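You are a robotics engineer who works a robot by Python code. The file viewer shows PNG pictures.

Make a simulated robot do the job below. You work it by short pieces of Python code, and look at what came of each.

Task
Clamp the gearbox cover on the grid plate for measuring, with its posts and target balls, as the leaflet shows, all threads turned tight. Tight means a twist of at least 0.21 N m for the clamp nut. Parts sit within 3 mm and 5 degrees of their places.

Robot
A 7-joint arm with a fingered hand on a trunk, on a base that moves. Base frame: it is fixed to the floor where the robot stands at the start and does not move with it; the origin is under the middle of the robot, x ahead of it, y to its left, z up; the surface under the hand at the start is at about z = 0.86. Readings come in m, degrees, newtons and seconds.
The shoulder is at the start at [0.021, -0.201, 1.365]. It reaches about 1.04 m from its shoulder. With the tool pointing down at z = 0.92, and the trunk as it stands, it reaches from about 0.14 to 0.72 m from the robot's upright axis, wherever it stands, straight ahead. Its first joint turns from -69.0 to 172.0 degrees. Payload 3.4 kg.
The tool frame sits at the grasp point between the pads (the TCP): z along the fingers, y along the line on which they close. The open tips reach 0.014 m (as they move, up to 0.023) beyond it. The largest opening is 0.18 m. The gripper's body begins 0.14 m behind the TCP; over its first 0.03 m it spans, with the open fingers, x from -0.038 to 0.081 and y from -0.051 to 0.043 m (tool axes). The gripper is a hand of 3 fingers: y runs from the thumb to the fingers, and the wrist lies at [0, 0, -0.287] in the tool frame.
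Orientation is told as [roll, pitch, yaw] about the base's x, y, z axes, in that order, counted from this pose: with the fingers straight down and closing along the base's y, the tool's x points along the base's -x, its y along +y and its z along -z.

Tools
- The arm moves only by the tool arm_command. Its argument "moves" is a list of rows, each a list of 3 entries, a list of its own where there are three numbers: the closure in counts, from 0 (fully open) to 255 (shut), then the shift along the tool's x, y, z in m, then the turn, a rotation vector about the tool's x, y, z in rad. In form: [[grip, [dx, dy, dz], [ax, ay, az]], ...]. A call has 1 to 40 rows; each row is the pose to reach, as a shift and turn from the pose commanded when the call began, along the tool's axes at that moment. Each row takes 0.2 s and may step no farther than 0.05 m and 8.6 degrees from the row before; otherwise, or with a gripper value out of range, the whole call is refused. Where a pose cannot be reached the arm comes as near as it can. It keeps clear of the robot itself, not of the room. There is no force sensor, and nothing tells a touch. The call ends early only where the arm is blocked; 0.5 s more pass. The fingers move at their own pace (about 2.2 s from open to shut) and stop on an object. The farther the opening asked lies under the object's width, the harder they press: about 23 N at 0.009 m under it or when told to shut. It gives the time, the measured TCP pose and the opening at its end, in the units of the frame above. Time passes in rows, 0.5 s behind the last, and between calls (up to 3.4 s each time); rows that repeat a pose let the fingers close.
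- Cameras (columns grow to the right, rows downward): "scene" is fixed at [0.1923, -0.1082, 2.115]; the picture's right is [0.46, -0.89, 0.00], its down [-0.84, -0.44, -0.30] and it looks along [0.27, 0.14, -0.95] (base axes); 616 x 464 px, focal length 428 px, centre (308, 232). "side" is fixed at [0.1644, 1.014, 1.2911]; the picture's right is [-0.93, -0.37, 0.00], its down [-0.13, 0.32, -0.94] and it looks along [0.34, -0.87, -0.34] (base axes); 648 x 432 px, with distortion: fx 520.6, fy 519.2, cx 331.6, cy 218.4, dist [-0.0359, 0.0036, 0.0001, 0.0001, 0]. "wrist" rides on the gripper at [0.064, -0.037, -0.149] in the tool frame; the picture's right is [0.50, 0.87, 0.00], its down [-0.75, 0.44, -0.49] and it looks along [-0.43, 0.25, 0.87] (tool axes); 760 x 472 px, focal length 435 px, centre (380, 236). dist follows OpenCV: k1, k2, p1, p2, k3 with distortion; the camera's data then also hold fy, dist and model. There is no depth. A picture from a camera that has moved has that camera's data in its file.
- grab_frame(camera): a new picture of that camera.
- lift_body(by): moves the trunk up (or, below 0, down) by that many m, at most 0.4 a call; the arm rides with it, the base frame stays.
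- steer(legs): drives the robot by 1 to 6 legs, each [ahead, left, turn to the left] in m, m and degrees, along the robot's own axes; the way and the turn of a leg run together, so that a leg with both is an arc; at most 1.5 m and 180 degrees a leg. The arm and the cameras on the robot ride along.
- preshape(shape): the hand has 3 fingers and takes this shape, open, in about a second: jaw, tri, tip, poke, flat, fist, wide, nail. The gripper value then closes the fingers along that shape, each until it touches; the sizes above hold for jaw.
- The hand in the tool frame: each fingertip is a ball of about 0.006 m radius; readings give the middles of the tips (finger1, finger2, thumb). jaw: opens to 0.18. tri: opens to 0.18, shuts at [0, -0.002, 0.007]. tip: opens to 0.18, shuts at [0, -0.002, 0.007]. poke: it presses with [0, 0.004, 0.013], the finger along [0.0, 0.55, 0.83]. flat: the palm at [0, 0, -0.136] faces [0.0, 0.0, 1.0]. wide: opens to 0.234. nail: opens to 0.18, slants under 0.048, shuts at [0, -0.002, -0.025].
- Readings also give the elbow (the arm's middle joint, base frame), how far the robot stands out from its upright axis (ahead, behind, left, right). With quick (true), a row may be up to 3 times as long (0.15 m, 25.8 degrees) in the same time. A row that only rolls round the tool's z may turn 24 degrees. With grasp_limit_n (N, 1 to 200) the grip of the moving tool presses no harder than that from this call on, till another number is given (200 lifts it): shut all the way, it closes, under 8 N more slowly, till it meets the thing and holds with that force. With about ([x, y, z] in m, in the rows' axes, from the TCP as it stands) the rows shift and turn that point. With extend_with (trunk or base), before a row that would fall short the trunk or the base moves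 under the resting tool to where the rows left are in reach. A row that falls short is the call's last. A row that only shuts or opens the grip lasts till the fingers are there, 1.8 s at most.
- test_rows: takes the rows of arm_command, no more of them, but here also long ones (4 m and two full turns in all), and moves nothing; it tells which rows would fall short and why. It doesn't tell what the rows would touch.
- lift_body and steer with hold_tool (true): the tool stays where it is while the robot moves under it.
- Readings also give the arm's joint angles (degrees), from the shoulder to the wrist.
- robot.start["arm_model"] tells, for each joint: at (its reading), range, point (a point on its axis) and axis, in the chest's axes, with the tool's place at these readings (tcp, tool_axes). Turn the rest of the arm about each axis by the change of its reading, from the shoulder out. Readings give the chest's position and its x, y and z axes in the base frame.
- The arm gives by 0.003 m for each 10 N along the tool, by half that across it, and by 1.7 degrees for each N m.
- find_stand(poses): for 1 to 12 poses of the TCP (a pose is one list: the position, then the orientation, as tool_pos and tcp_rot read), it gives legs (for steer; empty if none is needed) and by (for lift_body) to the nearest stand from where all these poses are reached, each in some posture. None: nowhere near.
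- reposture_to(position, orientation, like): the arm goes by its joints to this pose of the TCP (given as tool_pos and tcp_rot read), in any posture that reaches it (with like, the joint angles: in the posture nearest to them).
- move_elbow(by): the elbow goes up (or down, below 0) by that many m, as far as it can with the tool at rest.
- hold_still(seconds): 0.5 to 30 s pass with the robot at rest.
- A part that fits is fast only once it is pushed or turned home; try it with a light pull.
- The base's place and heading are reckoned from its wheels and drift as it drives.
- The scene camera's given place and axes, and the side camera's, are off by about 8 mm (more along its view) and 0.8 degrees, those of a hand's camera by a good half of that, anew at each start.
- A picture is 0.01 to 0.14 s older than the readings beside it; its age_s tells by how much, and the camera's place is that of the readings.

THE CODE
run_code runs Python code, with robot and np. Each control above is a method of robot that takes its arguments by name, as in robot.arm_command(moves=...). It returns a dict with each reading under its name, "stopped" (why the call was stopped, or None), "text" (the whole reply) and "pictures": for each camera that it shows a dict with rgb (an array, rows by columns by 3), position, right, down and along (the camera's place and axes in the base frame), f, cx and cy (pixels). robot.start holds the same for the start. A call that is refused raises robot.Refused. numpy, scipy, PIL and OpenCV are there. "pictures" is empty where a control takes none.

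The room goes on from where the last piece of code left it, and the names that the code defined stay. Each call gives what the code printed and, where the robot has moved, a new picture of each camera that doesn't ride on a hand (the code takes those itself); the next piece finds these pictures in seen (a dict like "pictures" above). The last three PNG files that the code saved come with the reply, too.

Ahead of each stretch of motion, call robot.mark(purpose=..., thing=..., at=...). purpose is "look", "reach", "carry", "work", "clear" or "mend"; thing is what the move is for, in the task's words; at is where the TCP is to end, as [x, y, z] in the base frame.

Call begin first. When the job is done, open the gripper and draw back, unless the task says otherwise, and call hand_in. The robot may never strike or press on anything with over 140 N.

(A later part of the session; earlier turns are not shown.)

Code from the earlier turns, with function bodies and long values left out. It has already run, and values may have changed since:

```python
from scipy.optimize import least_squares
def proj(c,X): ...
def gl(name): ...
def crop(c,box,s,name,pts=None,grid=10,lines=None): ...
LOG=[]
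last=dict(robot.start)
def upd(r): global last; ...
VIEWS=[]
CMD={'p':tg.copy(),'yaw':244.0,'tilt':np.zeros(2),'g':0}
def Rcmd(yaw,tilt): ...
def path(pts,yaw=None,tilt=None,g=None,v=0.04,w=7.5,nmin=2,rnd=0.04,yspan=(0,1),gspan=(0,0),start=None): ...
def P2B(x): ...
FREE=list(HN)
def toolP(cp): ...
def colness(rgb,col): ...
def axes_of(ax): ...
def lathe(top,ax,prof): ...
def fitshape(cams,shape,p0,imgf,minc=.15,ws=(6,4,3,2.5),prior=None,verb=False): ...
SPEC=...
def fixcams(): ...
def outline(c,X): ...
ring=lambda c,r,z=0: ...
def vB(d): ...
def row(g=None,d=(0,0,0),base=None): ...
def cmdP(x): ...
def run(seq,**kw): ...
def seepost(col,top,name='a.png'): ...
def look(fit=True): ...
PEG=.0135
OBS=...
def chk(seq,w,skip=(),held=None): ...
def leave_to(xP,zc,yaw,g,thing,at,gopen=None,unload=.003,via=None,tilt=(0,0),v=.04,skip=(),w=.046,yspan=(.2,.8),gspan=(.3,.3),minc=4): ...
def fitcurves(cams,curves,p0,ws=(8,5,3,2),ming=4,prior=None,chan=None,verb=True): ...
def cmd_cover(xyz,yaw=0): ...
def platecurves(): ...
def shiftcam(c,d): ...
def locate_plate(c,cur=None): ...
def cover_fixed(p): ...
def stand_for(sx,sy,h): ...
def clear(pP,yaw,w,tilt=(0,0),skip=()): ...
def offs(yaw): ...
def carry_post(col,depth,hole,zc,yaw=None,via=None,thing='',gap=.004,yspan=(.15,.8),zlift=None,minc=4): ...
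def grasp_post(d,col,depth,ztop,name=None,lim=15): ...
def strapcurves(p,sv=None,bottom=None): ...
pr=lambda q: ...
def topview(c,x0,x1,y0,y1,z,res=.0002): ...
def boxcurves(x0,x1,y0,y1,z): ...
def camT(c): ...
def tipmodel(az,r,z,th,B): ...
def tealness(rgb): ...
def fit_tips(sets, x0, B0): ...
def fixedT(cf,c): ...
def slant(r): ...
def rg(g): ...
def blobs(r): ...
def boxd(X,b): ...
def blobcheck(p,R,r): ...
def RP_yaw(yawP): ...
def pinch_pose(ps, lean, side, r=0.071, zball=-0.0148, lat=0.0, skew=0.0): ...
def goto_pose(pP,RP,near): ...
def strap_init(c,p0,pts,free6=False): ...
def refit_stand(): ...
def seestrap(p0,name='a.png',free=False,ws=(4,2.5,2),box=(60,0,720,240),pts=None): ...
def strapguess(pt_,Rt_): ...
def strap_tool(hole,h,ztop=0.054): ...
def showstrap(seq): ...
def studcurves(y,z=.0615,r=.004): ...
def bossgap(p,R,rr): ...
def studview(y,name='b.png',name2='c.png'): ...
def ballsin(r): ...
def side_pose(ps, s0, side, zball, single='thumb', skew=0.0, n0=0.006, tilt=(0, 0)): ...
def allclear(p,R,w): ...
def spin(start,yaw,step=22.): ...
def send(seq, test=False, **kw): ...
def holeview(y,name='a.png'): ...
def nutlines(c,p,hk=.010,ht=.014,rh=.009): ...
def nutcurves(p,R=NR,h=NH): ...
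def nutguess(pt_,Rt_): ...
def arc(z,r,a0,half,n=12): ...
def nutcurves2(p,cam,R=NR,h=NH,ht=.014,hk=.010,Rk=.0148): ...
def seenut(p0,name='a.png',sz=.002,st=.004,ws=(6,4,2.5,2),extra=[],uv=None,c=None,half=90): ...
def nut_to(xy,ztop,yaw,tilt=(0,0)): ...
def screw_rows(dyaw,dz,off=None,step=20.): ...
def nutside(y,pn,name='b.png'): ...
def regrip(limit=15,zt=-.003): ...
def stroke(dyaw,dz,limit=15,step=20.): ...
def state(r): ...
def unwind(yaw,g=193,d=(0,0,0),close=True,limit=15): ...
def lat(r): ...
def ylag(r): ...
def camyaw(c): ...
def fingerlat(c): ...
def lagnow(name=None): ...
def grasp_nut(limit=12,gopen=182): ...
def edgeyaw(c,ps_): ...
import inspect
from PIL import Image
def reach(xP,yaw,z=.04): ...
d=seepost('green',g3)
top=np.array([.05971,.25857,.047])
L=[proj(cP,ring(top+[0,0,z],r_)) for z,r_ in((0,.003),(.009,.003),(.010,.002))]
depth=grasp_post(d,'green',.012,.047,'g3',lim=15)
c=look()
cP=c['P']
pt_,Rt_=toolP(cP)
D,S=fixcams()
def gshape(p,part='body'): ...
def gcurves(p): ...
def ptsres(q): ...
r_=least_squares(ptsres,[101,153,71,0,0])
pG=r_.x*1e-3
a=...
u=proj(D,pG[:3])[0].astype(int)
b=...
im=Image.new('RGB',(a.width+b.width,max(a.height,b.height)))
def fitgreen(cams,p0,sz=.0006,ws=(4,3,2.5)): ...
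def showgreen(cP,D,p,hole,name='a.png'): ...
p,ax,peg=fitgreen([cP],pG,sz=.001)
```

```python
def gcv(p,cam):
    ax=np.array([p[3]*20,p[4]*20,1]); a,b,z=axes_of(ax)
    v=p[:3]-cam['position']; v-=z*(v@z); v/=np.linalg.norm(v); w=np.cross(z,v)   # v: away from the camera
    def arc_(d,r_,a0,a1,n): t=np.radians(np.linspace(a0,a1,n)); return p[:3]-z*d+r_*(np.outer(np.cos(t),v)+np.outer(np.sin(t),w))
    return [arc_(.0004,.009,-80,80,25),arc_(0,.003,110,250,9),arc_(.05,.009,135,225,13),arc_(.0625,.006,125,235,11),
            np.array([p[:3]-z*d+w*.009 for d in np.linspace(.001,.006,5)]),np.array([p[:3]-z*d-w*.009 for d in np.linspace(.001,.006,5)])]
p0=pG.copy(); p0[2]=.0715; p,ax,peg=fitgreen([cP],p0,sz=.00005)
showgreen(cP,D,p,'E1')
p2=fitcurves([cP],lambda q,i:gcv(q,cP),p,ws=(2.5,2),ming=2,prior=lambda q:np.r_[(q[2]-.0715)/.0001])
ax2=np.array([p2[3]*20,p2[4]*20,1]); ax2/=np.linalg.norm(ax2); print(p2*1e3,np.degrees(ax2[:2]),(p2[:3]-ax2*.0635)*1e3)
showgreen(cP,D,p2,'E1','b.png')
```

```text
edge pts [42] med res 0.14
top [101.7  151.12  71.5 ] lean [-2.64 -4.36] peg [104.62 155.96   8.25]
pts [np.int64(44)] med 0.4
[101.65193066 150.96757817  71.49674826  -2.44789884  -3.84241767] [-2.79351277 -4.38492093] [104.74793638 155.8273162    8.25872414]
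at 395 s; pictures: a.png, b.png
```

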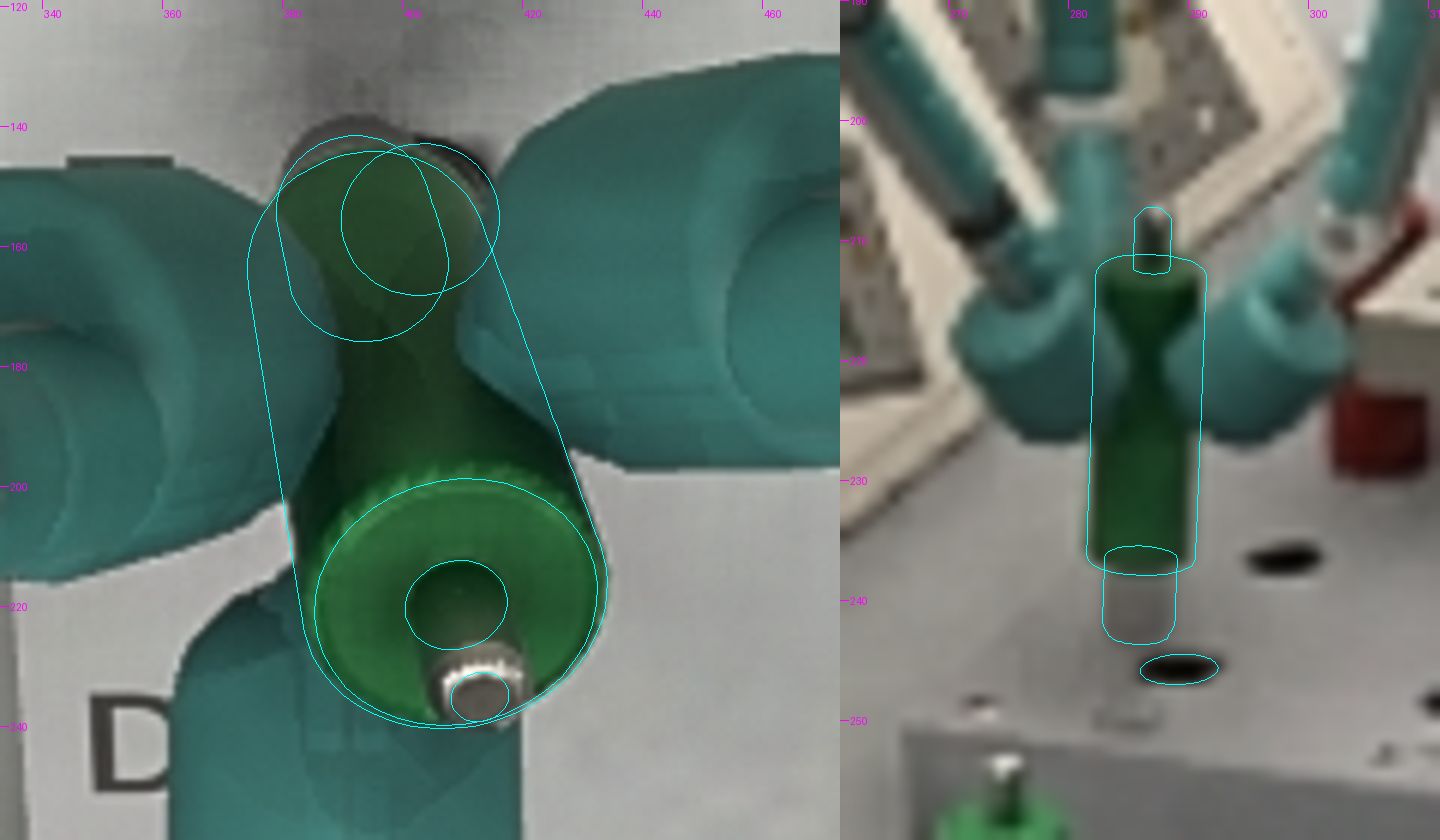

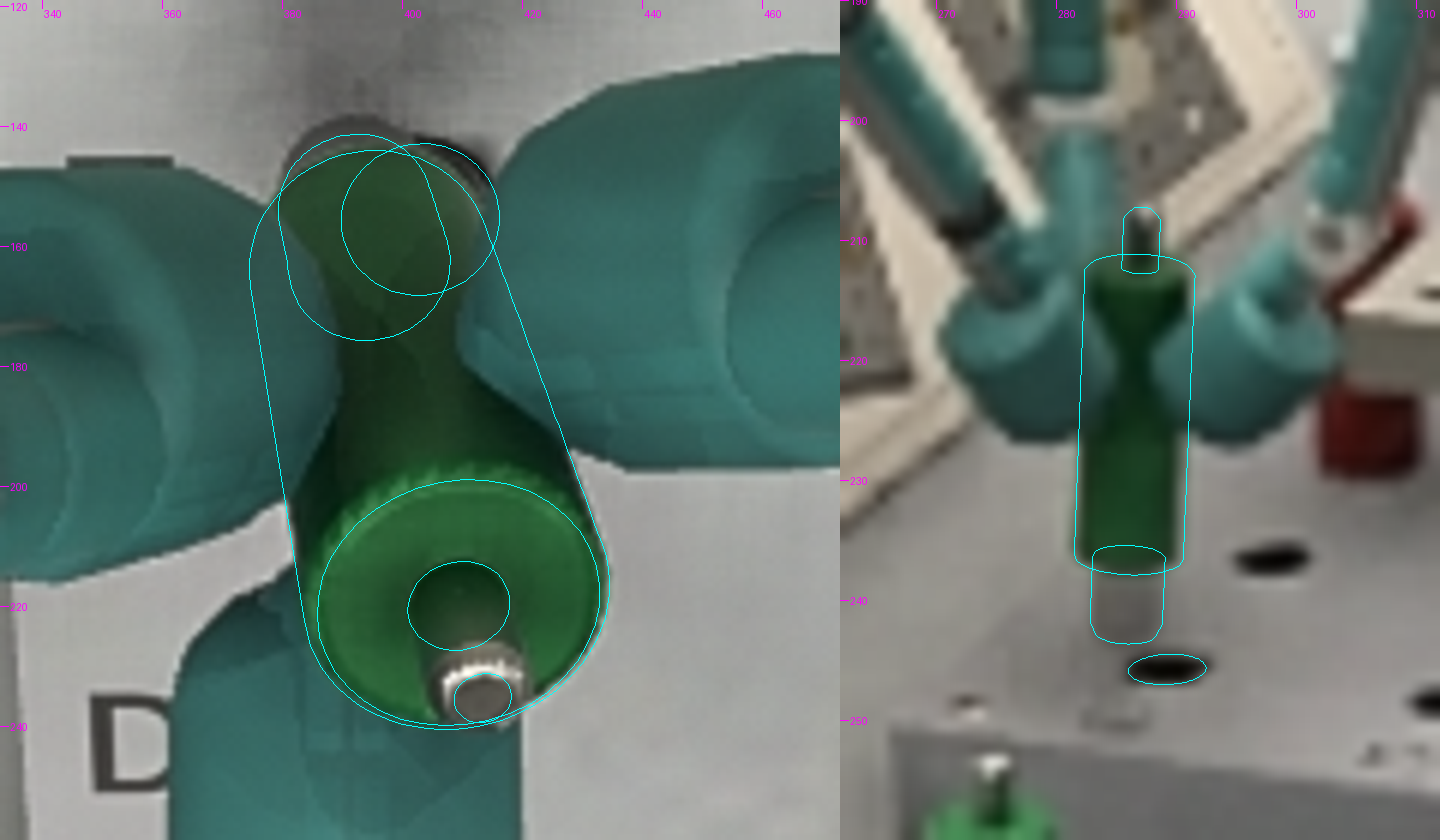

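```python
HG=dict(p=p2.copy(),pt=pt_.copy())
robot.mark(purpose='carry',thing='green target post to E1',at=(CMD['p']+vB([-.0045,-.0058,-.005])).round(3).tolist())
run([row(d=(-.003,-.004,-.002)),row(d=(-.0045,-.0058,-.005))])
def seegreen(hole,name='a.png'):
    c=look(); cP=c['P']; pt_,Rt_=toolP(cP); D,S=fixcams()
    p0=HG['p'].copy(); p0[:3]+=pt_-HG['pt']
    p,ax,peg=fitgreen([cP],p0,sz=.00005); showgreen(cP,D,p,hole,name); HG.update(p=p,pt=pt_,ax=ax,peg=peg)
    print('tool',(pt_*1e3).round(1),'tips',last['fingertips'], 'hole-peg',((gl(hole)-peg)*1e3).round(2) if hole else ''); return p,ax,peg
p,ax,peg=seegreen('E1')
```

```text
{'stopped': None, 'time': 396.3, 'tool_pos': [0.5955, 0.1641, 0.941], 'tcp_rot': [-0.1, 0.4, 155.0], 'grip_width': 0.0114} q [61.1, 51.7, -68.0, 97.2, -108.3, 90.7, 9.2]
holes 2 rms 0.003 tool shift mm [ 0.9  0.9 -0.5]
edge pts [44] med res 0.13
top [ 97.17 144.72  66.53] lean [-2.7  -4.19] peg [100.16 149.36   3.27]
tool [ 99.9 151.8  52.6] tips [[0.0126, 0.0086, 0.0075], [-0.0106, 0.0074, 0.0066], [-0.0003, -0.0066, 0.0058]] hole-peg [-0.16  0.64 -3.27]
at 396 s; pictures: scene, side, a.png
```

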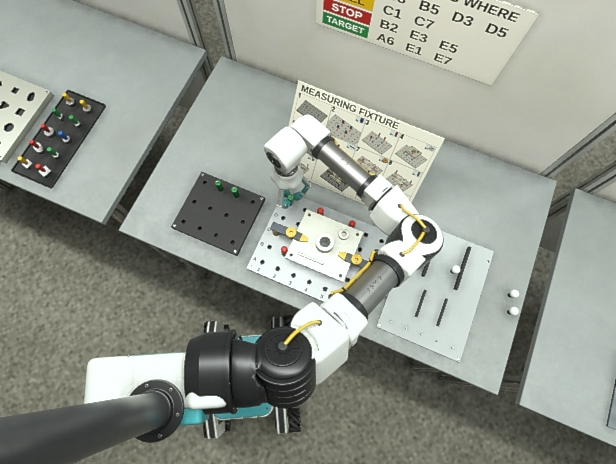

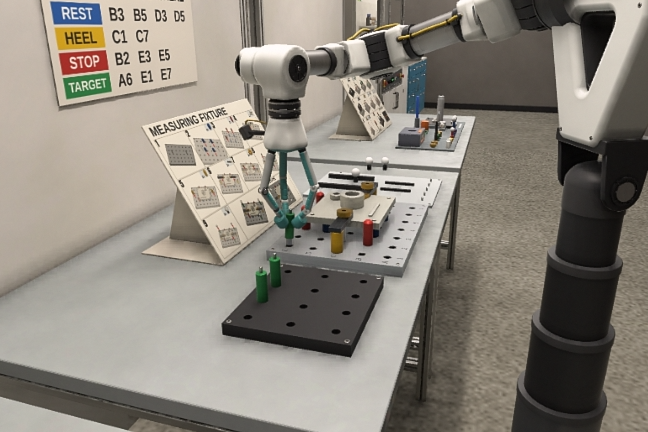

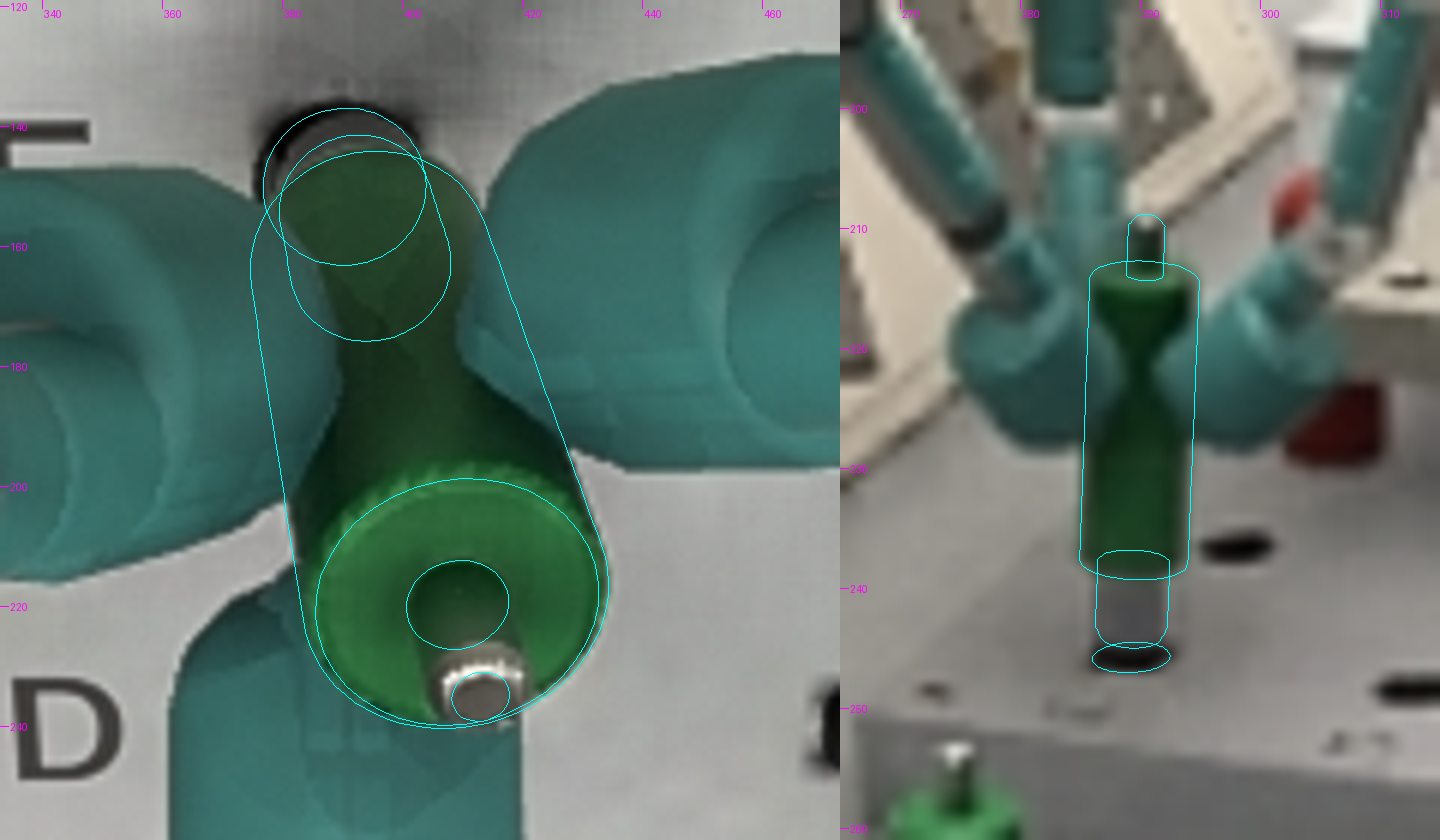

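```python
def entergreen(hole,lat,enter=.0045):
    h=gl(hole); gap=HG['peg'][2]; lat=np.array([lat[0],lat[1],0]); z0=HG['pt'][2]
    robot.mark(purpose='work',thing='green target post into '+hole,at=(CMD['p']+vB(lat+[0,0,-gap-PEG])).round(3).tolist())
    run([row(d=lat+[0,0,z]) for z in (-gap*.4,-gap-.001,-gap-enter)])
    seegreen(hole); short=HG['pt'][2]-(z0-gap-enter); print('short',round(short*1e3,1)); return short
def homegreen(hole,press=.004):
    h=gl(hole); p=HG['p']; dep=p[2]-HG['pt'][2]; gp=p[:3]-HG['ax']*(dep+.003); l2=np.array([h[0]-gp[0],h[1]-gp[1],0])*.85; rest=p[2]-.050
    print('straighten',(l2*1e3).round(1),'rest',round(rest*1e3,1))
    run([row(d=l2*.5+[0,0,-rest*.25]),row(d=l2*.9+[0,0,-rest*.6]),row(d=l2+[0,0,-rest]),row(d=l2+[0,0,-rest-press])])
    c=look(); cP=c['P']; pt_,Rt_=toolP(cP); D,S=fixcams()
    p,ax,peg=fitgreen([cP],np.r_[h+[0,0,.05],0,0],sz=.00005,ws=(8,5,3,2.5)); showgreen(cP,D,np.r_[h+[0,0,.05],0,0],None,'b.png')
    print('tool',(pt_*1e3).round(1),'seat would be',round((.05-dep)*1e3,1),'tips',last['fingertips'])
    if hole in FREE: FREE.remove(hole)
sh=entergreen('E1',(0,.0006))
if sh<.0018: homegreen('E1')
```

```text
{'stopped': None, 'time': 397.3, 'tool_pos': [0.5949, 0.1651, 0.9321], 'tcp_rot': [0.0, 0.3, 155.0], 'grip_width': 0.0103} q [60.5, 51.5, -68.3, 96.9, -108.8, 89.9, 9.1]
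no holes
edge pts [40] med res 0.09
top [ 95.93 143.69  59.27] lean [-2.8  -4.91] peg [ 99.03 149.13  -3.92]
tool [ 98.5 151.1  45.4] tips [[0.0142, 0.0077, 0.0065], [-0.0106, 0.0074, 0.0066], [0.0004, -0.0075, 0.0062]] hole-peg [0.97 0.87 3.92]
short 0.5
straighten [2.8 4.1 0. ] rest 9.3
{'stopped': None, 'time': 398.7, 'tool_pos': [0.5967, 0.1691, 0.9223], 'tcp_rot': [-0.1, 0.5, 154.8], 'grip_width': 0.0117} q [60.0, 50.4, -68.7, 95.3, -109.7, 89.1, 8.7]
no holes
edge pts [42] med res 0.1
top [ 99.92 149.05  49.99] lean [0.47 0.11] peg [ 99.41 148.92 -13.5 ]
tool [101.9 155.6  34.2] seat would be 36.1 tips [[0.0131, 0.0079, 0.0079], [-0.011, 0.0075, 0.0056], [-0.0003, -0.006, 0.006]]
at 399 s; pictures: scene, side, a.png, b.png
```

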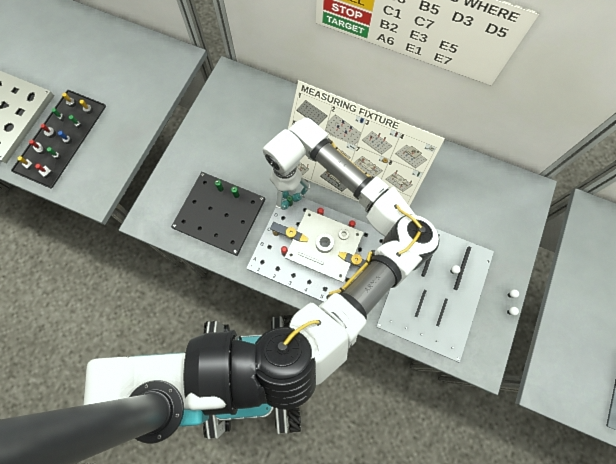

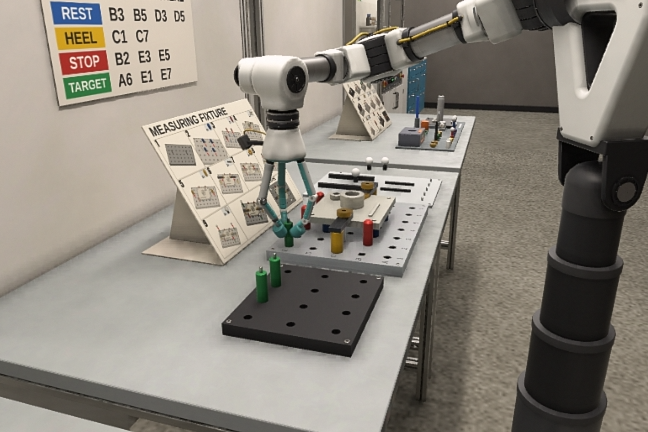

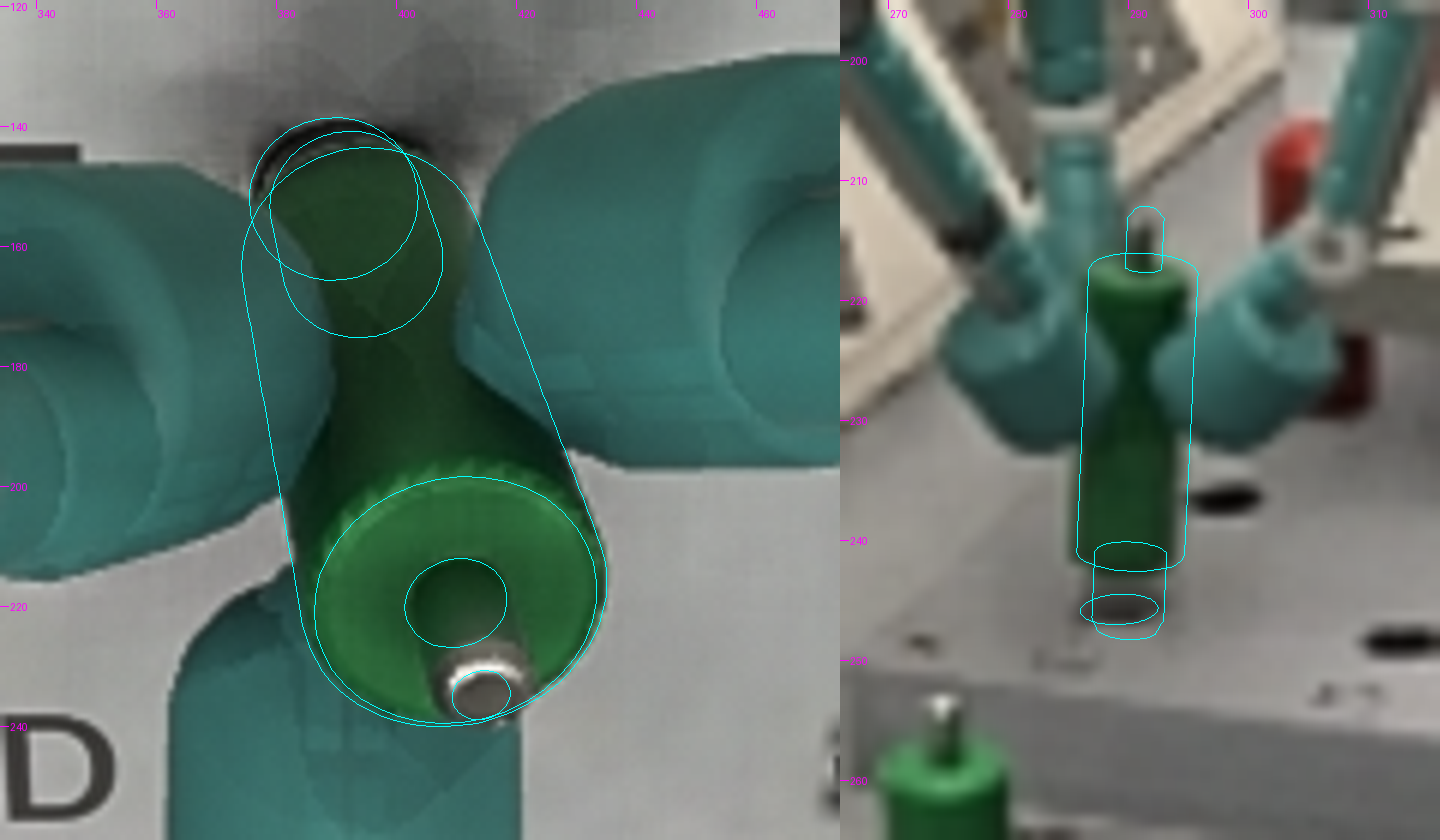

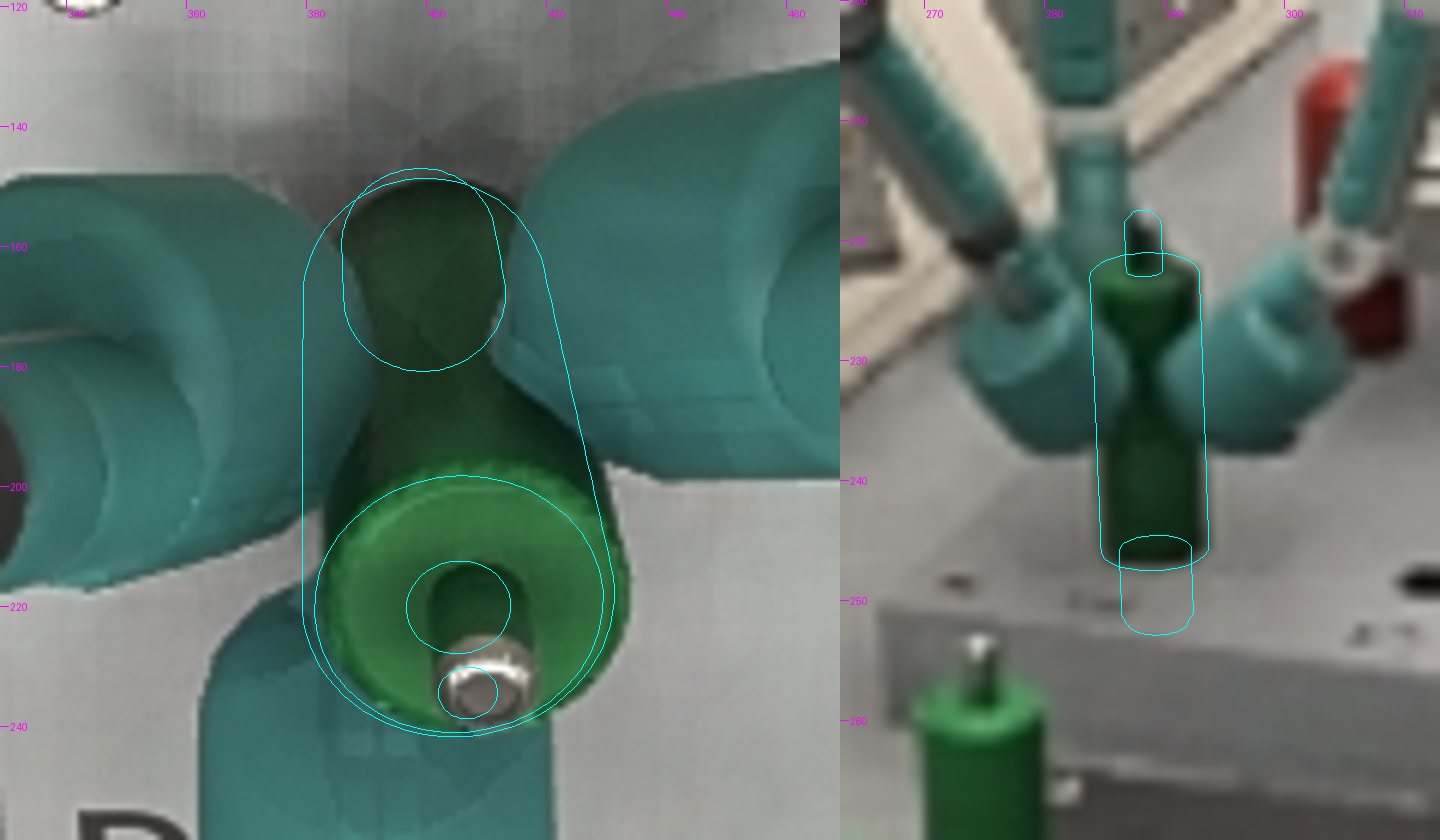

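```python
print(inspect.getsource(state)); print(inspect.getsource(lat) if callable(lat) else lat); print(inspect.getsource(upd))
print(CMD['p'],last['tool_pos'],(np.array(last['tool_pos'])-CMD['p'])*1e3)
print(len(LOG),type(LOG[-1])); 
for l in LOG[-6:]: print(l)
```

```text
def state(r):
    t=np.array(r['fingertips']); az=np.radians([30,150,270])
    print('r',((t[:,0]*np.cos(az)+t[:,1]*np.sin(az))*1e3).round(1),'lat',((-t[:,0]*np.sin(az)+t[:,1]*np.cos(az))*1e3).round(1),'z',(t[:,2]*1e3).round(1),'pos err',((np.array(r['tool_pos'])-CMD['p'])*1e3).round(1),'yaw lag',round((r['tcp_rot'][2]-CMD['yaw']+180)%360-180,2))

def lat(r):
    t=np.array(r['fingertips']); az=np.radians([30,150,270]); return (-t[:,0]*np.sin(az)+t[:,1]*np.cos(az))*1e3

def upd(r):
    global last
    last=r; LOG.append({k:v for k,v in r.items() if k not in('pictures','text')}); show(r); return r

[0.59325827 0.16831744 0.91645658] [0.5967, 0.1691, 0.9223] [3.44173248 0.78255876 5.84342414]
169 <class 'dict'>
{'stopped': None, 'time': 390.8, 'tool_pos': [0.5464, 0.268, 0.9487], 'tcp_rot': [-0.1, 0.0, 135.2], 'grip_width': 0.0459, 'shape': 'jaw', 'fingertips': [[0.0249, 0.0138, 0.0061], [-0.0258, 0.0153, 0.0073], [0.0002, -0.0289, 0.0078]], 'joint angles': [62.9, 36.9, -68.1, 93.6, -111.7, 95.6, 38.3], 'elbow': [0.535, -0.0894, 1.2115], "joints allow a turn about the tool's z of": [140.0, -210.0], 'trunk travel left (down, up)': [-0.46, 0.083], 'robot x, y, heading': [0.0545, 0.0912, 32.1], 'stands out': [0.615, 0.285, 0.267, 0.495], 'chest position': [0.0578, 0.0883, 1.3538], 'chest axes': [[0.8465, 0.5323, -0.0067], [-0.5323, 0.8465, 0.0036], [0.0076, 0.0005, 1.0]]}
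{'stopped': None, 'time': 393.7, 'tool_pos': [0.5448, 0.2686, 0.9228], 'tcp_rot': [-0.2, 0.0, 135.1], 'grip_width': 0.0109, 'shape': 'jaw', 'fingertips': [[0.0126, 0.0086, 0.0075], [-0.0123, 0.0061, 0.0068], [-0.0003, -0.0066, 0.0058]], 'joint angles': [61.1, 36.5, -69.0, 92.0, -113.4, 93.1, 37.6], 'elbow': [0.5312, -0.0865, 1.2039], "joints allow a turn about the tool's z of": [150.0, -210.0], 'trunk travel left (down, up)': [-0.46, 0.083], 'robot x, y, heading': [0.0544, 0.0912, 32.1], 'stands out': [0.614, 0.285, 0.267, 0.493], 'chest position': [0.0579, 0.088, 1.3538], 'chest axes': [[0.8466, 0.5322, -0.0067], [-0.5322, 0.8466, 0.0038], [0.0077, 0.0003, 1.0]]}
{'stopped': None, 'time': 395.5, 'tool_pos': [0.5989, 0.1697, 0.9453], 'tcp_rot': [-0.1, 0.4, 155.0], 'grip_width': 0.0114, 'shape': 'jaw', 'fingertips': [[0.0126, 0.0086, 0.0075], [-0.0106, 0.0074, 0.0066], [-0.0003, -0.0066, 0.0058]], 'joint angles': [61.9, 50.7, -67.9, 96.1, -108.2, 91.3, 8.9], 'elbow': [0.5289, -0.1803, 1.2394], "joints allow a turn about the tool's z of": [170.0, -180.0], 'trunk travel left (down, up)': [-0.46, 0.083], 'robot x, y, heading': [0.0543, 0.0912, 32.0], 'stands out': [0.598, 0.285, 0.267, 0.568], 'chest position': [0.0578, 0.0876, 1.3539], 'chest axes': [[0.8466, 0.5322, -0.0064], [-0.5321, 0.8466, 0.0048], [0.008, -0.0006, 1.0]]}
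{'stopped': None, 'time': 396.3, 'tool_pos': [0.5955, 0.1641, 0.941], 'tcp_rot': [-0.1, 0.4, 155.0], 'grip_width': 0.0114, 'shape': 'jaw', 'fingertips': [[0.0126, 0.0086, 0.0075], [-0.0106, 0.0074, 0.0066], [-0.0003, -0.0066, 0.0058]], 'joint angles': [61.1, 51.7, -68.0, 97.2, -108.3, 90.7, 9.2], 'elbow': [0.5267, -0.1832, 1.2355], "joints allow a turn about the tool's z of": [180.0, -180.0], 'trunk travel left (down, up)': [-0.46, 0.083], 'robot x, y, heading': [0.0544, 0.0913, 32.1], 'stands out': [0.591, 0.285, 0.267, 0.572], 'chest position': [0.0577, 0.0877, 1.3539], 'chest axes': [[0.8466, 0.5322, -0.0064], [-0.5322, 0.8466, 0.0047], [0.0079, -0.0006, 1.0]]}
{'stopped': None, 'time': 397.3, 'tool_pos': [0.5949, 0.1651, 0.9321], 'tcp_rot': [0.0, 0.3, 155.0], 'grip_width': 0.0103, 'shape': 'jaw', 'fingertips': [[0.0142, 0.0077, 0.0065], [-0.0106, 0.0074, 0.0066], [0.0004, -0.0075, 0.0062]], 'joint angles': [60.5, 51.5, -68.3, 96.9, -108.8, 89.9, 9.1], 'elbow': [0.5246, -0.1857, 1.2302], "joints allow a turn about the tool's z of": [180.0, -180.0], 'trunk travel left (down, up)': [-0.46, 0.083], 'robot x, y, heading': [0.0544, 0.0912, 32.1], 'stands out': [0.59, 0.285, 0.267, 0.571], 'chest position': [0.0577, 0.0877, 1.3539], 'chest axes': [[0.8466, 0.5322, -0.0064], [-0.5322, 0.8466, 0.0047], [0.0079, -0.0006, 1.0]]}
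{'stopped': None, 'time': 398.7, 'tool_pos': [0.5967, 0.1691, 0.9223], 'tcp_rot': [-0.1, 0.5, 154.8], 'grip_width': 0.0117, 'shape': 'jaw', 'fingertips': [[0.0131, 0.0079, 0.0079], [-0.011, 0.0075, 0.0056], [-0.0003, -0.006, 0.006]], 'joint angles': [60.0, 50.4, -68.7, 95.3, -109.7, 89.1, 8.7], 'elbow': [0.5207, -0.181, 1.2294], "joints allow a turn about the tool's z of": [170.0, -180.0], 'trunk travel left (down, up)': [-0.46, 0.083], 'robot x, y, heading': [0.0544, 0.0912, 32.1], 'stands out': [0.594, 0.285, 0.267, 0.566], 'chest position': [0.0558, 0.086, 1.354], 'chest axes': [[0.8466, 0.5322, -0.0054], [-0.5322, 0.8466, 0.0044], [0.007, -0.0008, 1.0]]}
at 399 s; pictures: none, as the robot has not moved
```

```python
robot.mark(purpose='work',thing='green target post in E1, light pull',at=(CMD['p']+[0,0,.006]).round(3).tolist())
r=run([row(d=(0,0,.004)),row(d=(0,0,.007))]); state(r)
c=look(); cP=c['P']; pt_,Rt_=toolP(cP); D,S=fixcams(); print(pt_*1e3)
showgreen(cP,D,np.r_[gl('E1')+[0,0,.05],0,0],None,'b.png')
```

```text
{'stopped': None, 'time': 399.8, 'tool_pos': [0.5964, 0.1696, 0.9251], 'tcp_rot': [0.0, 0.4, 154.9], 'grip_width': 0.011} q [60.2, 50.4, -68.6, 95.5, -109.4, 89.5, 8.8]
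r [15.3 13.3  7. ] lat [ 0.3 -1.   0.2] z [7.9 6.9 7.1] pos err [3.1 1.3 1.6] yaw lag -0.1
no holes
[100.56548245 155.85366441  36.58946989]
at 400 s; pictures: scene, side, b.png
```

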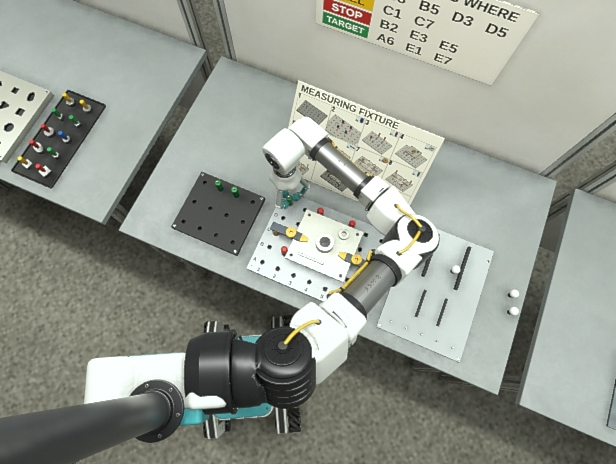

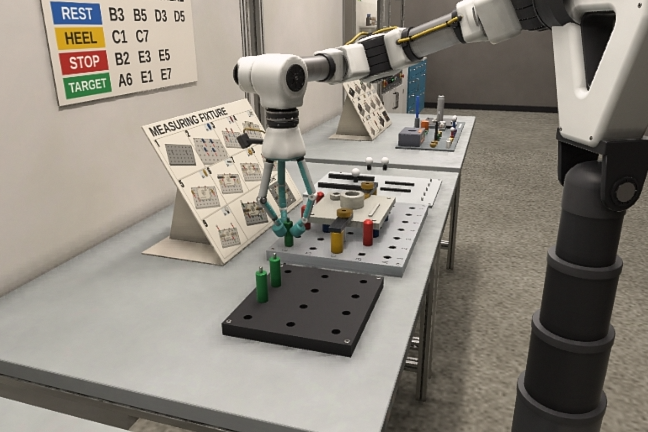

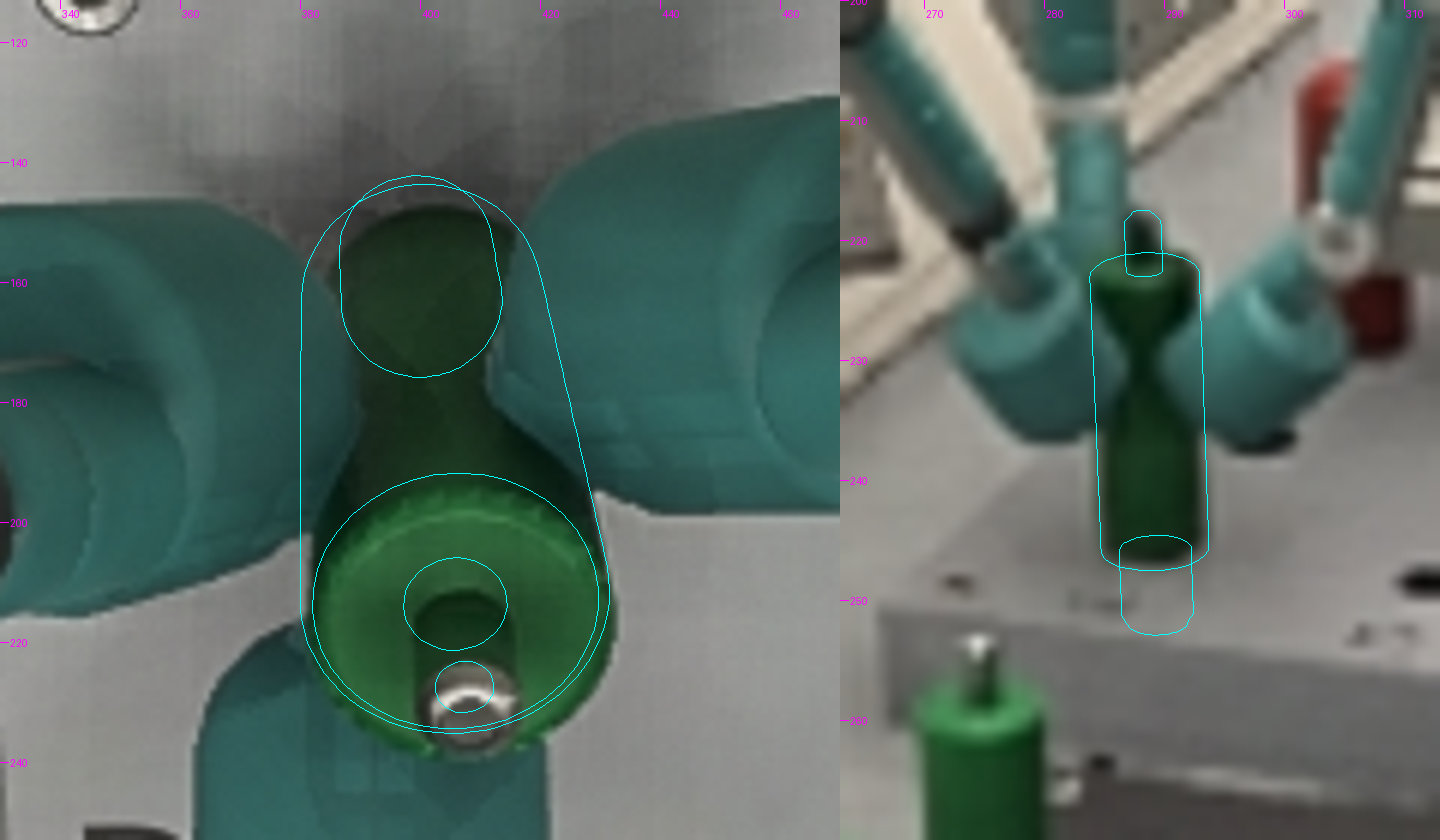

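```python
SPEC['green'].update(h=.0495)
OBS['E1']=(.1,.15,.009,.060)
g2=np.array([.0595,.3130,.047]); yaw=135
r=leave_to(np.r_[g2[:2],.060]+offs(yaw),.092,yaw,190,('green target post in E1','green target post'),g2-[0,0,.012],unload=0,skip=('E1','g2'))
d=seepost('green',g2)
```

```text
clearance ('g1', 16.0, 7) 8
{'stopped': None, 'time': 401.1, 'tool_pos': [0.5964, 0.1699, 0.9255], 'tcp_rot': [-0.1, 0.4, 154.9], 'grip_width': 0.0471} q [60.2, 50.4, -68.5, 95.5, -109.4, 89.4, 8.8]
{'stopped': None, 'time': 403.3, 'tool_pos': [0.5388, 0.3268, 0.9485], 'tcp_rot': [-0.3, 0.3, 135.0], 'grip_width': 0.0465} q [65.0, 28.2, -69.1, 85.6, -113.4, 96.1, 39.1]
no holes
edge pts [120] med res 0.09
top [ 59.04 313.31  47.  ] lean deg [-0.5   0.15] peg [ 59.58 313.15 -14.5 ] dr -0.04
tool [ 58.1 320.2  61.4] post top - tool [  1.27  -5.38 -14.43]
at 403 s; pictures: scene, side, a.png
```

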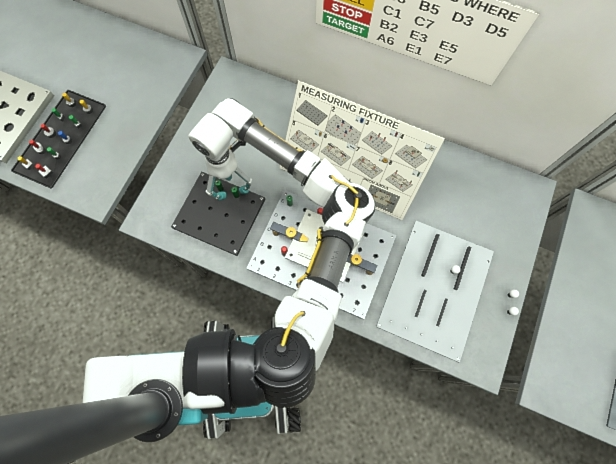

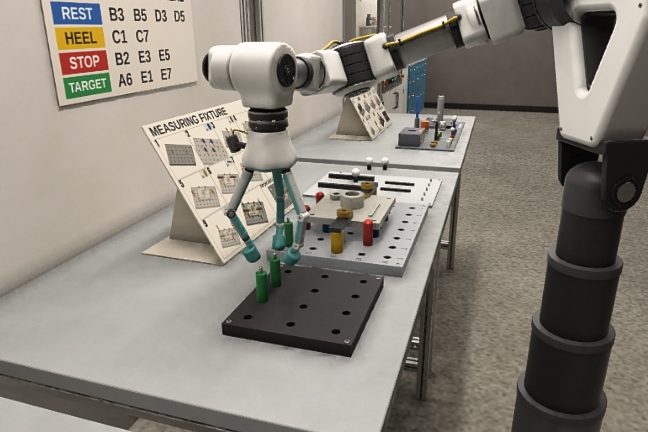

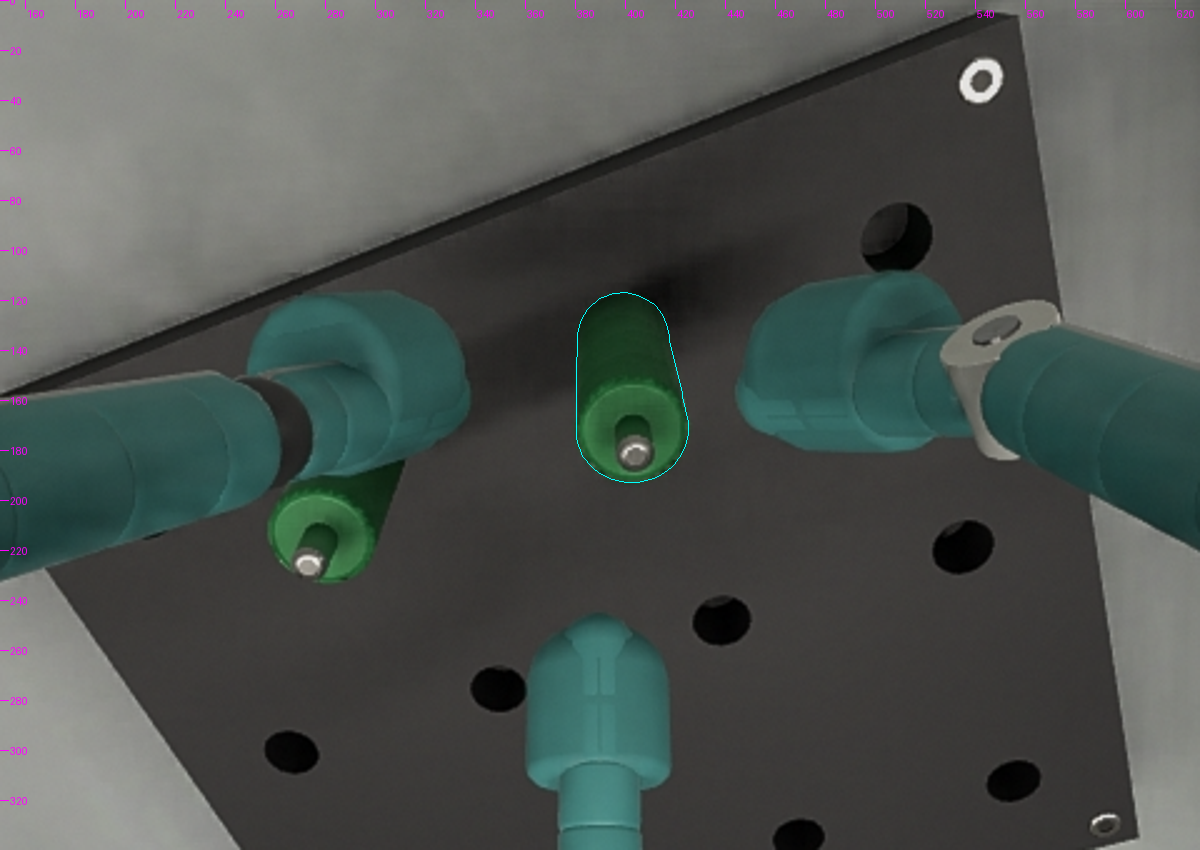

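```python
def grabgreen(d,name,top,lim=7.5,depth=.012):
    OBS.pop(name,None); l=vB([d[0],d[1],0]); dz=d[2]-depth
    seq=[(CMD['g'],CMD['p']+l*f+[0,0,dz*k],CMD['yaw'],CMD['tilt']) for f,k in((.8,.35),(1,.8),(1,1))]; seq+=[(255,*seq[-1][1:])]
    r=run(seq,grasp_limit_n=lim); state(r)
    c=look(); cP=c['P']; pt_,Rt_=toolP(cP); D,S=fixcams()
    t=np.array(r['fingertips'])[:,:2]; cen=np.linalg.solve(2*(t[1:]-t[0]),(t[1:]**2).sum(1)-(t[0]**2).sum()); print('centre',(cen*1e3).round(1),'radius',round(np.linalg.norm(t[0]-cen)*1e3,1))
    p0=np.r_[(pt_+Rt_@np.r_[cen,0])[:2],top[2],0,0]
    p,ax,peg=fitgreen([cP],p0,sz=.00005,ws=(8,6,4,3,2.5)); showgreen(cP,D,p,None); HG.update(p=p,pt=pt_,Rt=Rt_,ax=ax,peg=peg)
    print('tool',(pt_*1e3).round(1),'top in tool',(Rt_.T@(p[:3]-pt_)*1e3).round(1),'peg in tool',(Rt_.T@(peg-pt_)*1e3).round(1))
grabgreen(np.array([.0012,-.0046,d[2]]),'g2',g2)
```

```text
{'stopped': None, 'time': 406.1, 'tool_pos': [0.5416, 0.321, 0.9231], 'tcp_rot': [-0.3, 0.3, 135.0], 'grip_width': 0.0165} q [63.1, 28.9, -69.9, 85.0, -114.6, 93.7, 38.1]
r [10.3 15.5 13.4] lat [-0.2 -1.2 -0.2] z [7.2 6.8 5.8] pos err [1.3 1.1 1.5] yaw lag 0.0
no holes
centre [-3.2 -0.4] radius 13.3
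edge pts [39] med res 0.18
top [ 56.95 314.72  47.  ] lean [-2.44  2.73] peg [ 59.65 311.69 -16.37]
tool [ 60.2 311.7  36.3] top in tool [ -4.4   0.5 -10.8] peg in tool [-0.6  0.7 52.6]
at 406 s; pictures: scene, side, a.png
```

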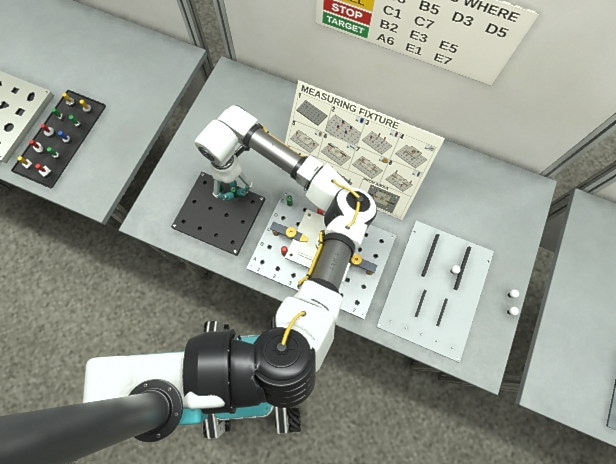

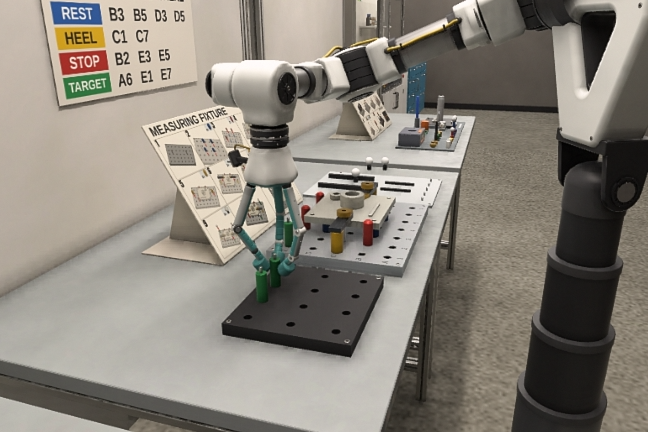

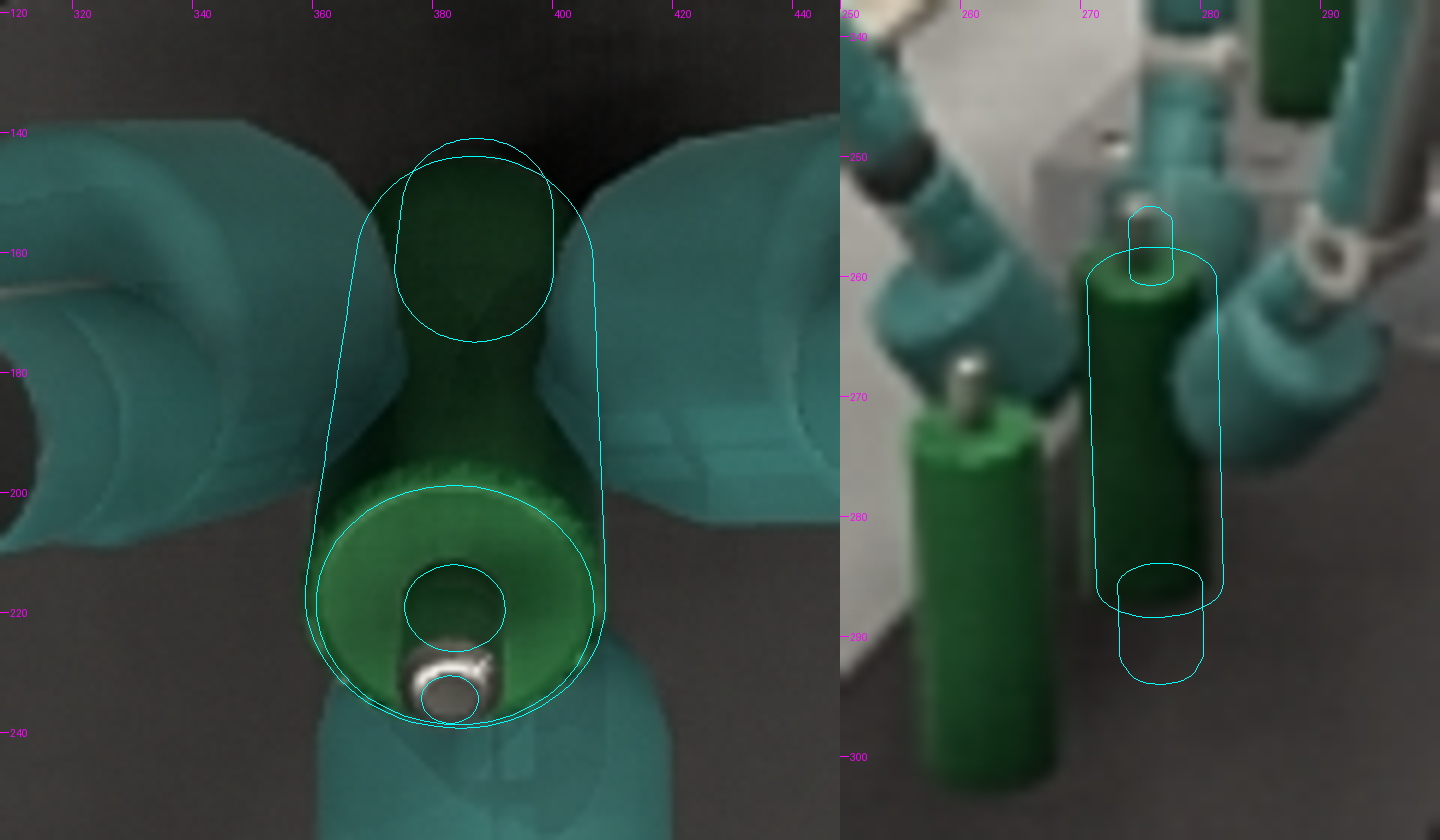

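```python
def carrygreen(hole,zc,yaw,gap=.005,bias=(0,0),via=None):
    h=gl(hole); Rt_=HG['Rt']; pin=Rt_.T@(HG['peg']-HG['pt']); tin=Rt_.T@(HG['p'][:3]-HG['pt']); ain=Rt_.T@HG['ax']
    o=-(Rcmd(yaw,CMD['tilt'])@pin); o[2]=0; o=o+vB([bias[0],bias[1],0]); a=CMD['p'].copy(); a[2]=cmdP([0,0,zc])[2]
    seq=path([a]+[cmdP(v) for v in (via or [])]+[cmdP(h+[0,0,zc])+o,cmdP(h+[0,0,pin[2]+gap])+o],yaw=yaw,yspan=(.15,.8),rnd=.035)
    cl=chk(seq,.02,held=(.010,pin[2])); print('clearance',cl,len(seq))
    if cl[1]<6: raise RuntimeError('too close')
    robot.mark(purpose='carry',thing='green target post to '+hole,at=P2B(h+[0,0,pin[2]-PEG]).round(3).tolist())
    run(seq)
    c=look(); cP=c['P']; pt_,Rt_=toolP(cP); D,S=fixcams(); ax=Rt_@ain
    p,ax,peg=fitgreen([cP],np.r_[pt_+Rt_@tin,ax[:2]/ax[2]/20],sz=.00005,ws=(6,4,3,2.5)); showgreen(cP,D,p,hole); HG.update(p=p,pt=pt_,Rt=Rt_,ax=ax,peg=peg)
    print('tool',(pt_*1e3).round(1),'hole-peg',((h-peg)*1e3).round(2)); state(last)
carrygreen('A6',.137,180,bias=(-.001,.001))
```

```text
clearance ('cover', 15.6, 19) 20
{'stopped': None, 'time': 410.6, 'tool_pos': [0.4193, -0.1034, 0.9462], 'tcp_rot': [-0.1, -0.1, -180.0], 'grip_width': 0.0164} q [48.6, 102.0, -77.3, 137.3, -106.2, 65.3, -18.0]
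holes 4 rms 0.125 tool shift mm [0.9 0.3 0. ]
edge pts [39] med res 0.37
top [-101.97  -97.07   68.65] lean [-1.1  1.1] peg [-100.75  -98.29    5.17]
tool [-97.9 -97.3  57.9] hole-peg [ 0.75 -1.71 -5.17]
r [ 9.1 14.6 14.8] lat [-1.1  0.3  0.2] z [7.3 5.9 6.5] pos err [ 3.6 -2.4  0.5] yaw lag 0.0
at 411 s; pictures: scene, side, a.png
```

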